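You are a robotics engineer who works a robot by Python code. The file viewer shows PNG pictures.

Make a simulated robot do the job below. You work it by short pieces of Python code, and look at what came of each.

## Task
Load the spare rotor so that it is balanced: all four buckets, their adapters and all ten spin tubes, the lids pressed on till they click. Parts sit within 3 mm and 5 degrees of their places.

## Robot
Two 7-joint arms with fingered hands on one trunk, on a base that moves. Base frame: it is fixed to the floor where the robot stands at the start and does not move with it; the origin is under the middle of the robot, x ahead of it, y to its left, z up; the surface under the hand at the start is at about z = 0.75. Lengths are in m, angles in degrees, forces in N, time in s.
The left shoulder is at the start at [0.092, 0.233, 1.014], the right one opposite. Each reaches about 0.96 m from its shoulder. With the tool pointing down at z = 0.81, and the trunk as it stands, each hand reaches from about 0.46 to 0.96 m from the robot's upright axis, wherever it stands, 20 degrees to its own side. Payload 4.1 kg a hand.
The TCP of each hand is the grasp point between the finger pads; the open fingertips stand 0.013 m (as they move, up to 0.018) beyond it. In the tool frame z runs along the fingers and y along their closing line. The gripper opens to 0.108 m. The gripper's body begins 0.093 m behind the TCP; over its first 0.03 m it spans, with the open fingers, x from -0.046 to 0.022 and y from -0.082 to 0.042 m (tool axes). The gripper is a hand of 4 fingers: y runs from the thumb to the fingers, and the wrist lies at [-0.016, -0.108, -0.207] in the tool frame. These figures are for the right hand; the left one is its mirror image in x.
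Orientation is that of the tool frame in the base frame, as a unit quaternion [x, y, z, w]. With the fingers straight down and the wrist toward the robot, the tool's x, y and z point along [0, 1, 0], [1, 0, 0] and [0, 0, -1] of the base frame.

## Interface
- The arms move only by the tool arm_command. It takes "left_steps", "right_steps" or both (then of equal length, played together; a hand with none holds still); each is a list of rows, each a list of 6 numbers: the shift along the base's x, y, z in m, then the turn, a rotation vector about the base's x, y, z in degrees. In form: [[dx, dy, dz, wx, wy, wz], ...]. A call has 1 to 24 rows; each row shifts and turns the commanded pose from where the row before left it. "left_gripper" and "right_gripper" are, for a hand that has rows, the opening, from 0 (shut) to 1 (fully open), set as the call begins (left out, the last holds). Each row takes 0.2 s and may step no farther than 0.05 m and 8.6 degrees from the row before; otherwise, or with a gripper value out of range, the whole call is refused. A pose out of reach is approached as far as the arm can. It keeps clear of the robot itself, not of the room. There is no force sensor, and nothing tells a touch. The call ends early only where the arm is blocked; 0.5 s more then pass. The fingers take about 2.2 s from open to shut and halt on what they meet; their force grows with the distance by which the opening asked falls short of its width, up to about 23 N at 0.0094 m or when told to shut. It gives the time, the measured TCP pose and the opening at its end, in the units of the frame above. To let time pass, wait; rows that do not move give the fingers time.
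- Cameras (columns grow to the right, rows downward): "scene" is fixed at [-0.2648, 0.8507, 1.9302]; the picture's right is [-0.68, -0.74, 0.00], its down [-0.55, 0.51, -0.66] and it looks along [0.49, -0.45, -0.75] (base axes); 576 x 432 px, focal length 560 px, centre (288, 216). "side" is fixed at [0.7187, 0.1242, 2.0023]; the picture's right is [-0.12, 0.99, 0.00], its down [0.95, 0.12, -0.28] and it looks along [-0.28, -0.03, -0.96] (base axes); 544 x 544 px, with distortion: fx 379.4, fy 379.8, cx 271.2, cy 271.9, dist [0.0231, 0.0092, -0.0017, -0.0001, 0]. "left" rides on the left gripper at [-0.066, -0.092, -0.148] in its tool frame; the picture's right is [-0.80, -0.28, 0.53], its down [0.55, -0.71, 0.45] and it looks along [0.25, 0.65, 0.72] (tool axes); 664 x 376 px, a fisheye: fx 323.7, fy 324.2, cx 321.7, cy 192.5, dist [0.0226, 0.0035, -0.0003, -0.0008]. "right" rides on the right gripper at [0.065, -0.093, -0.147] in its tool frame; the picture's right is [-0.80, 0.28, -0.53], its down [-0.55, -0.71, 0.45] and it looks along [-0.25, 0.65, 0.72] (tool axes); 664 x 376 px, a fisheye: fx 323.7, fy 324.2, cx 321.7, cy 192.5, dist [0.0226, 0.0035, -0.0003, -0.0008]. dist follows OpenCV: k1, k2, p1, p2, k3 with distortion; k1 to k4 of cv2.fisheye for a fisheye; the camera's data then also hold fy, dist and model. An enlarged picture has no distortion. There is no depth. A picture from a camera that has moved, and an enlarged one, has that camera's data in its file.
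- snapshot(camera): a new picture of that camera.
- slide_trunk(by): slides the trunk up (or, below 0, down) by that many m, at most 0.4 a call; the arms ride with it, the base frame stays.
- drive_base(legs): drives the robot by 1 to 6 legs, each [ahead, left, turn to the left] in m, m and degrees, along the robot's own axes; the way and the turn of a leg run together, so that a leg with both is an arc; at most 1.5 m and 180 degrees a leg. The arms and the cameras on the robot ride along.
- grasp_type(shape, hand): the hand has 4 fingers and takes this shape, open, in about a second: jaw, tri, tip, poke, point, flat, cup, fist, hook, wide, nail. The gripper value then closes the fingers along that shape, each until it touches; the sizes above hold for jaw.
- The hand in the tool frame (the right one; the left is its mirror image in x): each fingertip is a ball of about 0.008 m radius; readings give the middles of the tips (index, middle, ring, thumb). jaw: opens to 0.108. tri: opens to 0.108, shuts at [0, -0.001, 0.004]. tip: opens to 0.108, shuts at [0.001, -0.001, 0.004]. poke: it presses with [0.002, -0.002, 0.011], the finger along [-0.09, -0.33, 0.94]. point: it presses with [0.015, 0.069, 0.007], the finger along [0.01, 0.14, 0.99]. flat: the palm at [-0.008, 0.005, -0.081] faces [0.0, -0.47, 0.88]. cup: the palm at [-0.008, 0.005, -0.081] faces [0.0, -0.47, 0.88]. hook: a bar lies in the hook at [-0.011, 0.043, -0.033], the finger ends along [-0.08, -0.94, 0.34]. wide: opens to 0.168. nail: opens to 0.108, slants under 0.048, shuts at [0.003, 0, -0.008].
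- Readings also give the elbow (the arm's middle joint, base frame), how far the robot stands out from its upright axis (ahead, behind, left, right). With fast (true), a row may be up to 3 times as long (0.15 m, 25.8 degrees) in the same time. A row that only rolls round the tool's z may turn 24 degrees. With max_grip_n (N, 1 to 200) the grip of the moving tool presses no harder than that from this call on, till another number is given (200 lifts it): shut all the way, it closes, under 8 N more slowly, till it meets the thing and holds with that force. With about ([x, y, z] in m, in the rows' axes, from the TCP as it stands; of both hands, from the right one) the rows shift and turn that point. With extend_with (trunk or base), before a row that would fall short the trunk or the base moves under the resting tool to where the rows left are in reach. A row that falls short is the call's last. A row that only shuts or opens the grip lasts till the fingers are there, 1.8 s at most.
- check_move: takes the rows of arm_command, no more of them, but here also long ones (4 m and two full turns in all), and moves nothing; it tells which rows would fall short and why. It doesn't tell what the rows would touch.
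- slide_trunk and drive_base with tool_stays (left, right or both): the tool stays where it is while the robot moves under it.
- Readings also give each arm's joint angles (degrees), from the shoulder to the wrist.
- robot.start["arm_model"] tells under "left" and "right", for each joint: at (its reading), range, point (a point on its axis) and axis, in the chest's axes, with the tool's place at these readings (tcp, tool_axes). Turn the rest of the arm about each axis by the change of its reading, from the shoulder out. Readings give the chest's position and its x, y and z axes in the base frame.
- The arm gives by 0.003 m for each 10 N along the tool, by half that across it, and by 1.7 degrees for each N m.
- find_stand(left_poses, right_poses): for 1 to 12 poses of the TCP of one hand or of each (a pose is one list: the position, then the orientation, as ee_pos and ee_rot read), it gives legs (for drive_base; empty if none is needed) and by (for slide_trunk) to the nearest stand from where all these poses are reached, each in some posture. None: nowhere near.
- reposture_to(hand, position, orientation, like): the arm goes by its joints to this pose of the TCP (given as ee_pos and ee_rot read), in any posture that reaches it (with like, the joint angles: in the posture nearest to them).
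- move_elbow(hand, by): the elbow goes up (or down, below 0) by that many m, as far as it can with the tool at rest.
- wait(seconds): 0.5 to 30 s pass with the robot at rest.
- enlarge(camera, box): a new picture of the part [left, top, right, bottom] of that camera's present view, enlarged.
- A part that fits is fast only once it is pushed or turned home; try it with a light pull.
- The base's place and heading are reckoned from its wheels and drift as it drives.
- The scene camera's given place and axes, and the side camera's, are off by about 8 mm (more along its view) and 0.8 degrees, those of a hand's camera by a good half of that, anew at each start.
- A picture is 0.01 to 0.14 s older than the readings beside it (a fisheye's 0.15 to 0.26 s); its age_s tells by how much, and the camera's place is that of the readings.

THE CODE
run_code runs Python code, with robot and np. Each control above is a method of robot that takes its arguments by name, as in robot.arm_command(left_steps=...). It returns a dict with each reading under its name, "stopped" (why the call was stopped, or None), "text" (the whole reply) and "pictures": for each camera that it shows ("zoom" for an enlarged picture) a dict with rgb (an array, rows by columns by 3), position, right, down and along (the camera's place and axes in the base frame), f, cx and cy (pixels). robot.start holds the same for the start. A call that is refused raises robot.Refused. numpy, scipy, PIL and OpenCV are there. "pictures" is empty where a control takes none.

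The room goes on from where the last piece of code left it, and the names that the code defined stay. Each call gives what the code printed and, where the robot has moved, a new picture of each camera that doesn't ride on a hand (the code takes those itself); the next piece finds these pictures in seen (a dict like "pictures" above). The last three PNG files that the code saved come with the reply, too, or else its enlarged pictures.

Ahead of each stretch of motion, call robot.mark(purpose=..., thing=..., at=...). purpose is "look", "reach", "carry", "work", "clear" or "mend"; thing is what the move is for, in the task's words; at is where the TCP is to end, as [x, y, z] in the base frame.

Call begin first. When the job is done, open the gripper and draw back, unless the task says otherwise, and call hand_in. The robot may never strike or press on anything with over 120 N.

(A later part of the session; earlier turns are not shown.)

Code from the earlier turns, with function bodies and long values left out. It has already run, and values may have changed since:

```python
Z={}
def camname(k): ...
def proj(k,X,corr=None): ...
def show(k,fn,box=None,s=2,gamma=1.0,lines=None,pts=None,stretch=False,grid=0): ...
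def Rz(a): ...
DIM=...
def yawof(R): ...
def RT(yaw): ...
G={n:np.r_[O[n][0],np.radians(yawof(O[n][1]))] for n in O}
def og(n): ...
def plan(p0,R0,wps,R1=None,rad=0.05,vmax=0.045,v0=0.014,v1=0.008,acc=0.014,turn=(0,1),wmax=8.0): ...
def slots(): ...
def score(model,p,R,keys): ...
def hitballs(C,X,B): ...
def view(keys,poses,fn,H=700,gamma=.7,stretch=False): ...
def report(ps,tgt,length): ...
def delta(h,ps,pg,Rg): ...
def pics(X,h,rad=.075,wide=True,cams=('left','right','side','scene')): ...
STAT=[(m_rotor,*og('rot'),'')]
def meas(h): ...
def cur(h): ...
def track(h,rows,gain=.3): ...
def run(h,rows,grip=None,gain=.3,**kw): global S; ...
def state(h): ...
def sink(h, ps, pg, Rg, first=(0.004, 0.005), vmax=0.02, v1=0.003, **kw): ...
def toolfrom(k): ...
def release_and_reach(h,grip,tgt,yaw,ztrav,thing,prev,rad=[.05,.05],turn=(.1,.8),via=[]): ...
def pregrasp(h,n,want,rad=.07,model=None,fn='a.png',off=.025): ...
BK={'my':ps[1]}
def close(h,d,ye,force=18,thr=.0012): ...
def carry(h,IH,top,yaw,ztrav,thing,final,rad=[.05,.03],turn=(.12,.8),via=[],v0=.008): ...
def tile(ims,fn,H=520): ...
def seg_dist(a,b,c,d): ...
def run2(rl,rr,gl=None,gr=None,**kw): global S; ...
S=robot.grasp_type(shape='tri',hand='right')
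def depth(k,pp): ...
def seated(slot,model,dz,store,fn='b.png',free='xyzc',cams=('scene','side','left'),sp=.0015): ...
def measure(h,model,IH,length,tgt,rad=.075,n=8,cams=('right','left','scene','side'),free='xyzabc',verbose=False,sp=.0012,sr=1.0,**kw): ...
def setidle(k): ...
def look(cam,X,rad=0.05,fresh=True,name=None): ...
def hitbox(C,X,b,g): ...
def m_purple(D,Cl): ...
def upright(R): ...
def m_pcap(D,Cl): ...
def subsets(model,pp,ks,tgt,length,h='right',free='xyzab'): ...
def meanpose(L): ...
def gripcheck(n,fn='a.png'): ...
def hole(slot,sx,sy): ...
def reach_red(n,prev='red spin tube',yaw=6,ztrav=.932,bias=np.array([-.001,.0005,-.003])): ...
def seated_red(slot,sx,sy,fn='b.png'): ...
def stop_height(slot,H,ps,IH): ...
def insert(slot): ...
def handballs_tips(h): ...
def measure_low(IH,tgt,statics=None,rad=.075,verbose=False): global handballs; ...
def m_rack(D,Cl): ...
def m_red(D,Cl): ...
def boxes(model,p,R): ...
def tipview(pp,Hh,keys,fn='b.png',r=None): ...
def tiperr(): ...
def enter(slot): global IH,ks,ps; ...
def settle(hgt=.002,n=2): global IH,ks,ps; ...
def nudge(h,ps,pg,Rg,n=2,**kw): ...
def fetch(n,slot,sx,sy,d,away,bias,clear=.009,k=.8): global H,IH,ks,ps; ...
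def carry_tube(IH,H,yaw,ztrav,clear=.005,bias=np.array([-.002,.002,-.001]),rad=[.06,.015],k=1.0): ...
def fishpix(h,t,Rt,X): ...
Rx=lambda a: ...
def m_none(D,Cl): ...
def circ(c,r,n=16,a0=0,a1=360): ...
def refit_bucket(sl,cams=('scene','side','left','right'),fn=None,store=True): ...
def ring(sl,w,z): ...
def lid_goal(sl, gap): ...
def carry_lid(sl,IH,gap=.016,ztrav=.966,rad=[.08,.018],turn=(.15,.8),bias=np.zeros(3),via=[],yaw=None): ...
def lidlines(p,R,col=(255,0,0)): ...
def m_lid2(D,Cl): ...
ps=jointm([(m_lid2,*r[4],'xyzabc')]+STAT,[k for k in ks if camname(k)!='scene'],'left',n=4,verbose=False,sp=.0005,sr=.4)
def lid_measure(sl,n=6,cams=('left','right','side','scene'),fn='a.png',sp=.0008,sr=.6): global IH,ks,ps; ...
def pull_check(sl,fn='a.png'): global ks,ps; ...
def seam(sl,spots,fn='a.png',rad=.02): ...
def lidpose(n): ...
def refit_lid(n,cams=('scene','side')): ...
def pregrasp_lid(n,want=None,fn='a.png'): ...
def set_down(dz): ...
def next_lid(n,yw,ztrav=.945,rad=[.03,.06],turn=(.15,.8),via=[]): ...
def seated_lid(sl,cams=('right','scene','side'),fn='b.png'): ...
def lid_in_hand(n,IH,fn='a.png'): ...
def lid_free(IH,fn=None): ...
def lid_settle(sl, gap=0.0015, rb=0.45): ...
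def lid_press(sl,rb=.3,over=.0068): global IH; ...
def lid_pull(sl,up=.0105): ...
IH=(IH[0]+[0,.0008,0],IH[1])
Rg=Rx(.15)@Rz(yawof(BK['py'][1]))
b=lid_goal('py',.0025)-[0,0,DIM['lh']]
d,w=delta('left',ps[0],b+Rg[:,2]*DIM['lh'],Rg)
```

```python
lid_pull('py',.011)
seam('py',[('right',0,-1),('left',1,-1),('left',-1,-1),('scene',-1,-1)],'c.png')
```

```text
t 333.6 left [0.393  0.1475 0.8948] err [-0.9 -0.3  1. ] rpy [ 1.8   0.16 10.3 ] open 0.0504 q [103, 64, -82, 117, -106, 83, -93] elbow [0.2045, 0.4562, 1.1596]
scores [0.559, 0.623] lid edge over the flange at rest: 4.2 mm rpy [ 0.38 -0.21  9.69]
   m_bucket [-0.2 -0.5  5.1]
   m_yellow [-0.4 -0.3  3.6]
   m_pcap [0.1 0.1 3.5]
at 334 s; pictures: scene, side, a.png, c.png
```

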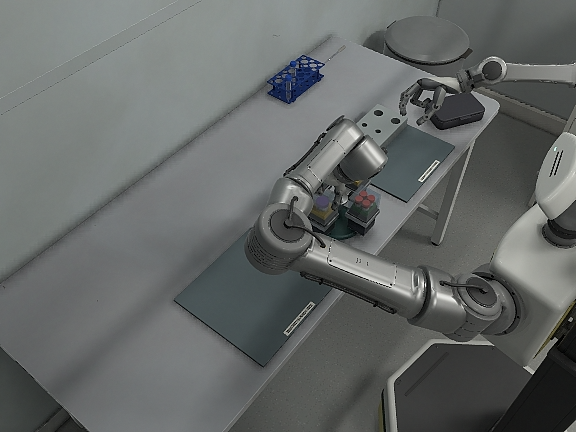

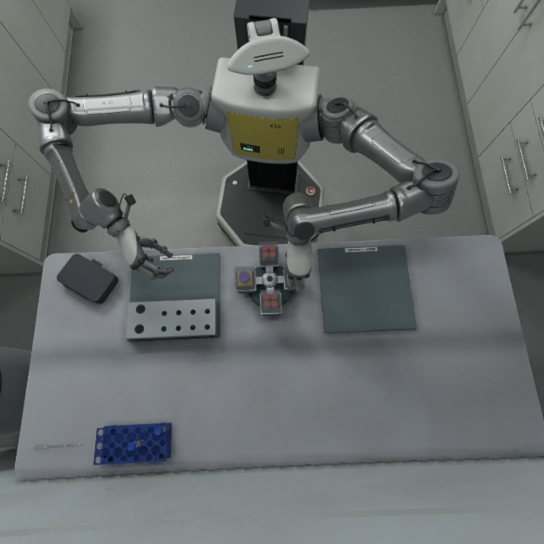

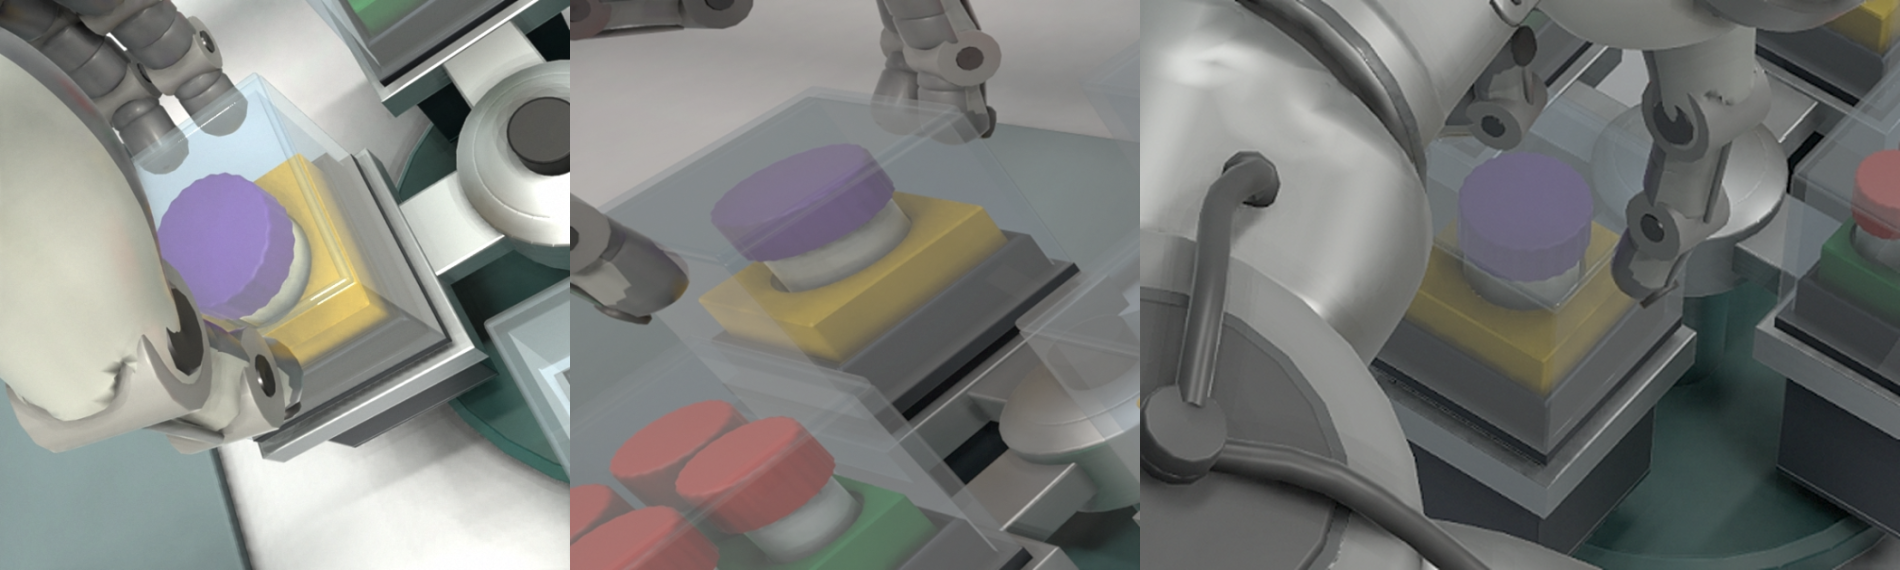

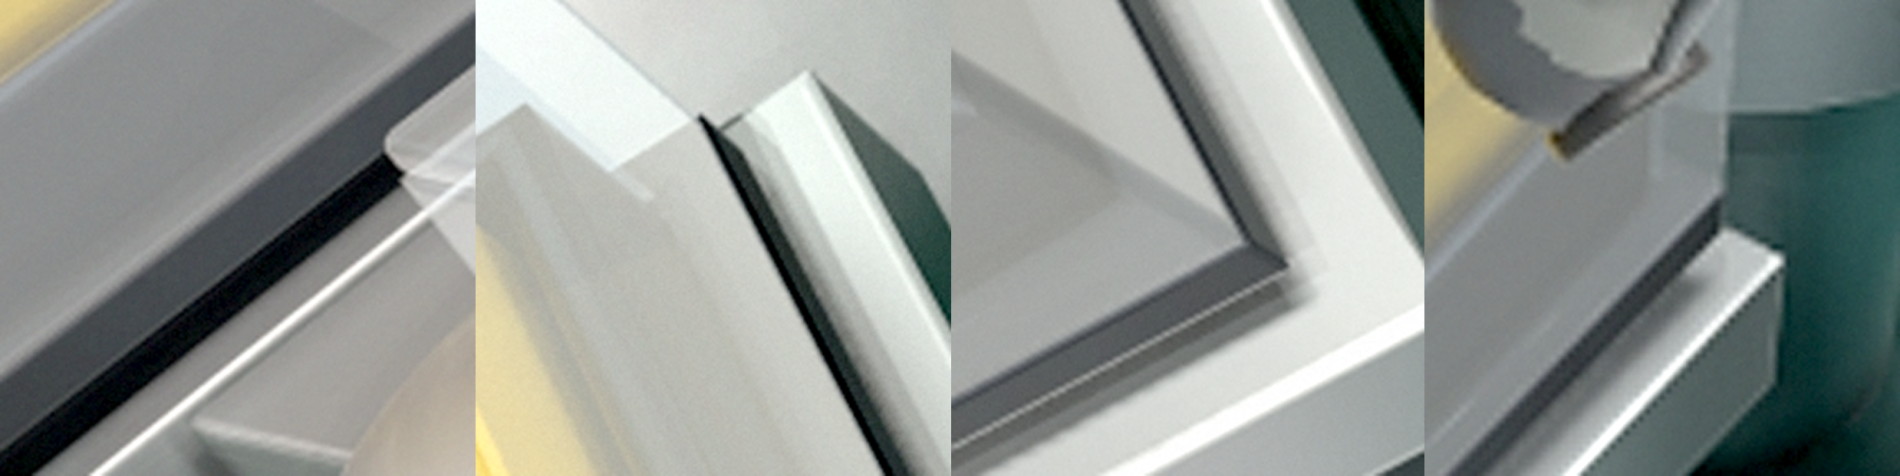

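```python
set_down(.005)
t,Rt=cur('left'); end=np.array([.37,.38,1.0])
robot.mark(purpose='clear',thing='lid',at=[*map(float,end)])
run('left',[[0]*6],.74)
rows=plan(t,Rt,[np.r_[t[:2],.975],end],RT(15),rad=.045,turn=(.3,1),v0=.012,v1=.006)
run2(rows,[[0]*6],gl=1.0,gr=1.0)
for sl in('px','mx','py','my'):
    print(sl); ii,Q=seated_lid(sl,fn=None)
    for j,q in zip(ii,Q[1:]): STAT[j]=(STAT[j][0],q[0],q[1],'')
kk=[look(cn,og('rot')[0]+[0,0,.01],.135) for cn in('scene','side','right')]
tile([show(k,None,s=1,gamma=.7) for k in kk],'a.png',630)
```

```text
t 334.5 left [0.3936 0.1483 0.8907] err [-0.3  0.5  1.9] rpy [ 1.88  0.07 10.3 ] open 0.0495 q [103, 64, -82, 117, -106, 83, -93] elbow [0.2094, 0.4581, 1.1576]
t 339.0 left [0.3682 0.3782 1.0005] err [-1.7 -2.  -0.1] rpy [ 0.27  0.21 14.95] open 0.1061 q [101, 99, -76, 111, -93, 79, -129] elbow [0.0123, 0.5815, 1.1548]
t 339.0 right [ 0.4201 -0.22    0.9451] err [ 0.6 -0.3  0.6] rpy [ 44.38 -10.08  10.05] open 0.1054 q [61, 92, -62, 110, -48, 25, -169] elbow [0.0493, -0.5967, 1.0651]
px
top-target [ 0.8 -0.8 55.8] bottom-target [0.6 0.1 0.3] rpy [1.01 0.02 9.36]
   m_bucket [-0.1  0.3  0. ]
   m_green [-0.  -0.1  0. ]
   m_cap [-0.   0.  -0.3]
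   m_cap [-0.1  0.2 -0.4]
   m_cap [ 0.   0.  -0.2]
   m_cap [-0.   0.1 -0.3]
mx
top-target [-0.6  0.6 56.2] bottom-target [-0.6  0.6  0.7] rpy [0.01 0.02 9.23]
   m_bucket [0. 0. 0.]
   m_green [-0. -0.  0.]
   m_cap [ 0. -0. -0.]
   m_cap [ 0. -0. -0.]
   m_cap [0. 0. 0.]
   m_cap [ 0. -0. -0.]
py
top-target [-0.5  1.  56. ] bottom-target [-0.5  0.7  0.5] rpy [-0.39  0.01  9.44]
   m_bucket [0.1 0.6 0. ]
   m_yellow [-0.6  0.6  0. ]
   m_pcap [-0.1  0.6 -0.1]
my
top-target [ 0.8 -0.2 56. ] bottom-target [0.5 0.2 0.5] rpy [0.48 0.2  9.23]
   m_bucket [-0.  0.  0.]
   m_yellow [-0.  0.  0.]
   m_pcap [ 0. -0. -0.]
at 339 s; pictures: scene, side, a.png
```

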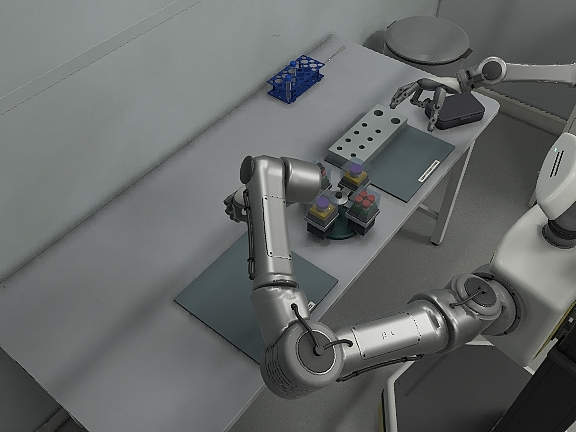

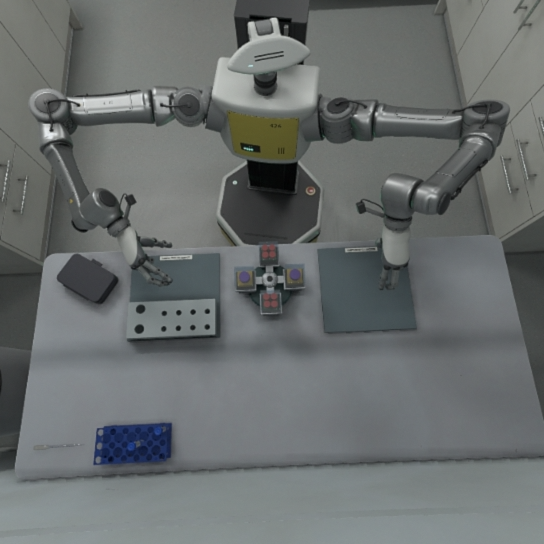

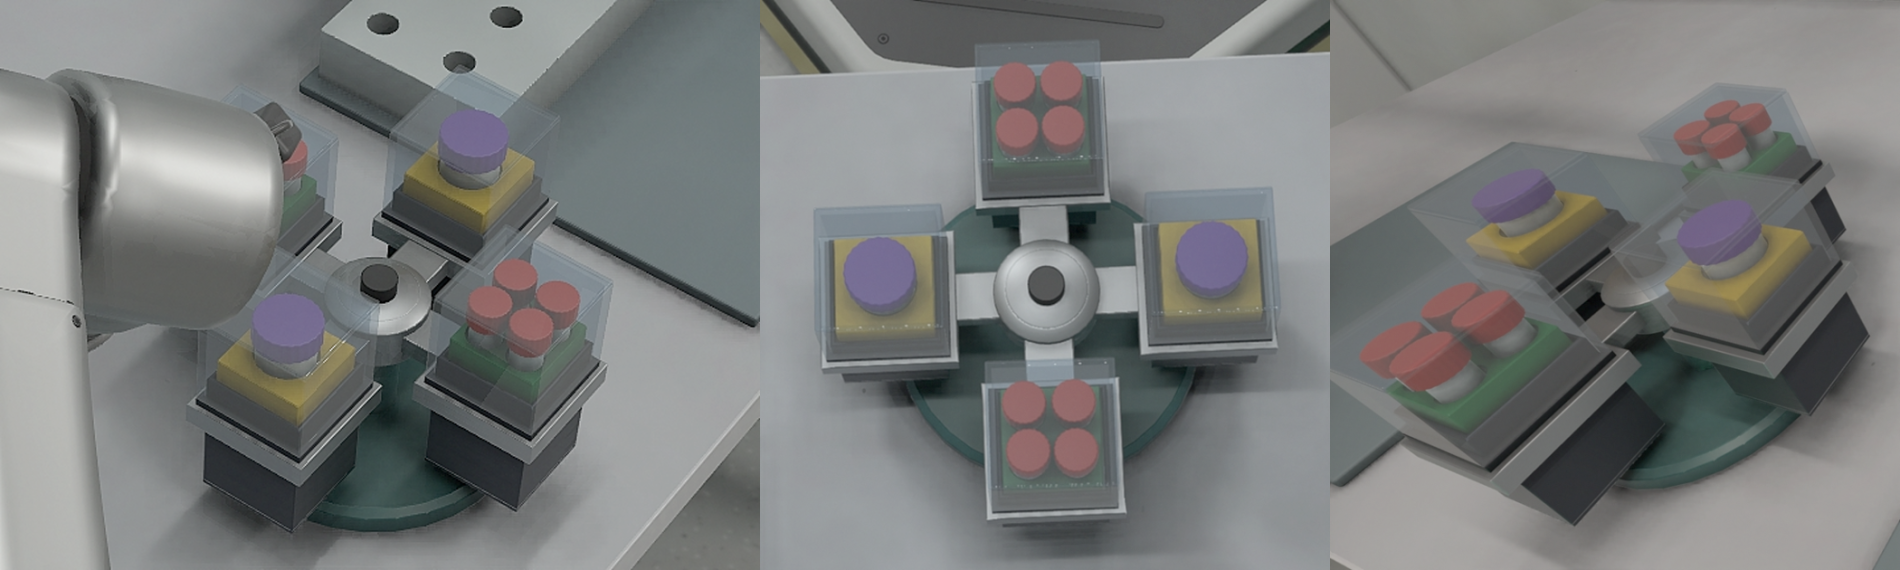

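```python
s0=robot.start['pictures']
tile([s0['side']['rgb'],seen['side']['rgb'],s0['scene']['rgb'],seen['scene']['rgb']],'a.png',540)
keys=list(Z); print(len(keys),keys[:45])
X=og('R3')[0]; cand=[]
for k in keys[:260]:
    try:
        if camname(k) not in('scene','right'): continue
        P=np.array([og(n)[0]-[0,0,.03] for n in G if n[0] in'RP' and n[1:].isdigit()]); q=proj(k,P); hh,ww=Z[k]['rgb'].shape[:2]
        n=((q>0)&(q<[ww,hh])).all(1).sum(); sc=np.linalg.norm(proj(k,X)-proj(k,X-[0,0,.03]))
        if n>=6: cand.append((round(float(sc)),k,int(n)))
    except Exception as e: pass
print(sorted(cand,reverse=True)[:15],[n for n in G])
```

```text
672 ['sc_rotor', 'sc_buck', 'si_rotor', 'sc_lids', 'sc_tubes', 'l_lid', 'sc_tubes2', 'sc_p2', 'sc_yel', 'si_tubes', 'si_yel', 'si_buck', 'si_lid1', 'si_lid2', 'si_lid3', 'l_rotor', 'l_tubes', 'r_tubes', 'sc_full0', 'si_full0', 'l_full0', 'r_full0', 'sc_lid2', 'sc_p1', 'si_p1', 'si_p2', 'l_x', 'l_now', 'r_now', 'sc_1', 'si_2', 'sc_3', 'si_4', 'si_5', 'l_6', 'l_7', 'r_8', 'r_9', 'r_10', 'l_11', 'l_12', 'l_13', 'sc_14', 'si_15', 'l_16']
[(97, 'sc_209', 7), (57, 'sc_tubes2', 8), (52, 'r_101', 6), (43, 'r_8', 8), (36, 'sc_tubes', 9), (21, 'r_tubes', 8), (21, 'r_now', 10), (9, 'r_full0', 10), (8, 'sc_full0', 10)] ['BA', 'BB', 'BC', 'G1', 'G2', 'Y1', 'rot', 'L1', 'L3', 'L4', 'L2', 'BD', 'P1', 'P2', 'Y2', 'R0', 'R1', 'R2', 'R3', 'R4', 'R5', 'R6', 'R7']
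at 339 s; pictures: a.png
```

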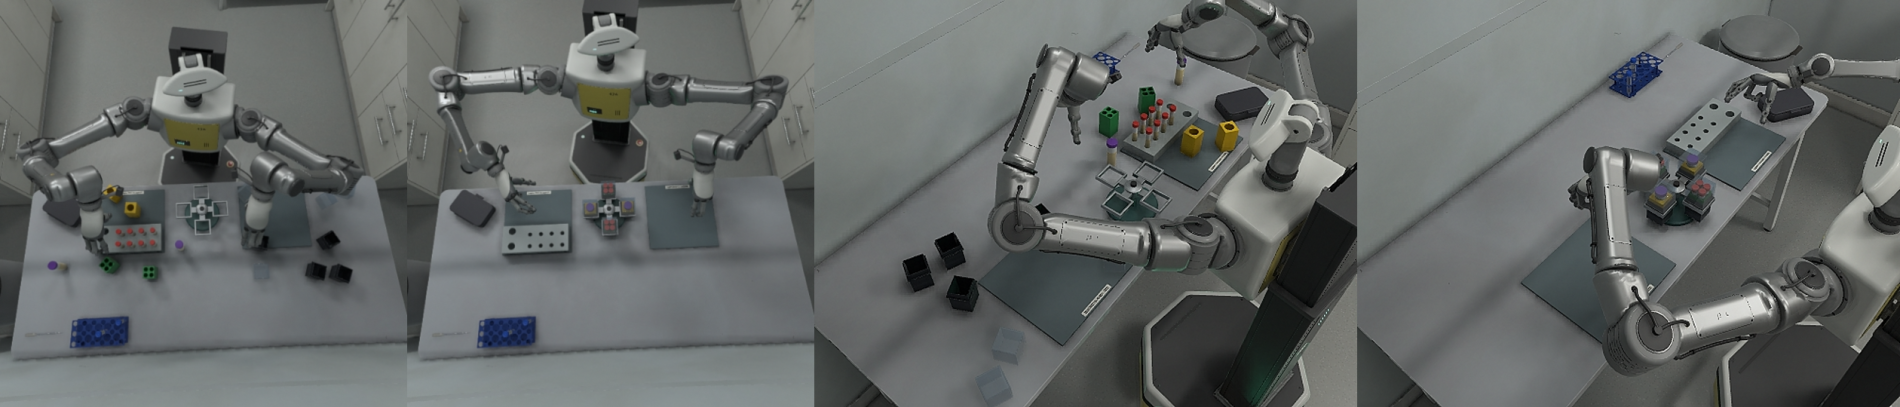

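```python
tile([show(k,None,s=1.3,gamma=.75) for k in('sc_tubes2','sc_p1','sc_p2')],'a.png',620)
```

```text
at 339 s; pictures: a.png
```

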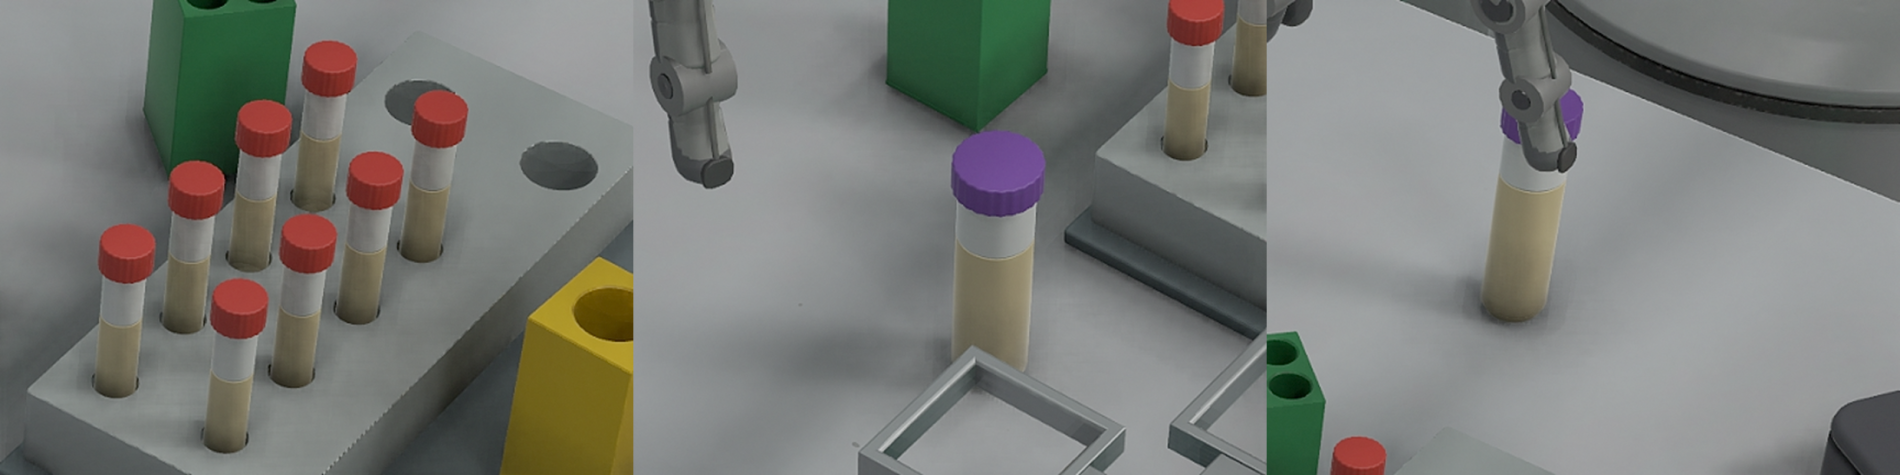

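Request:
hand_in()

```text
Handed in.
```

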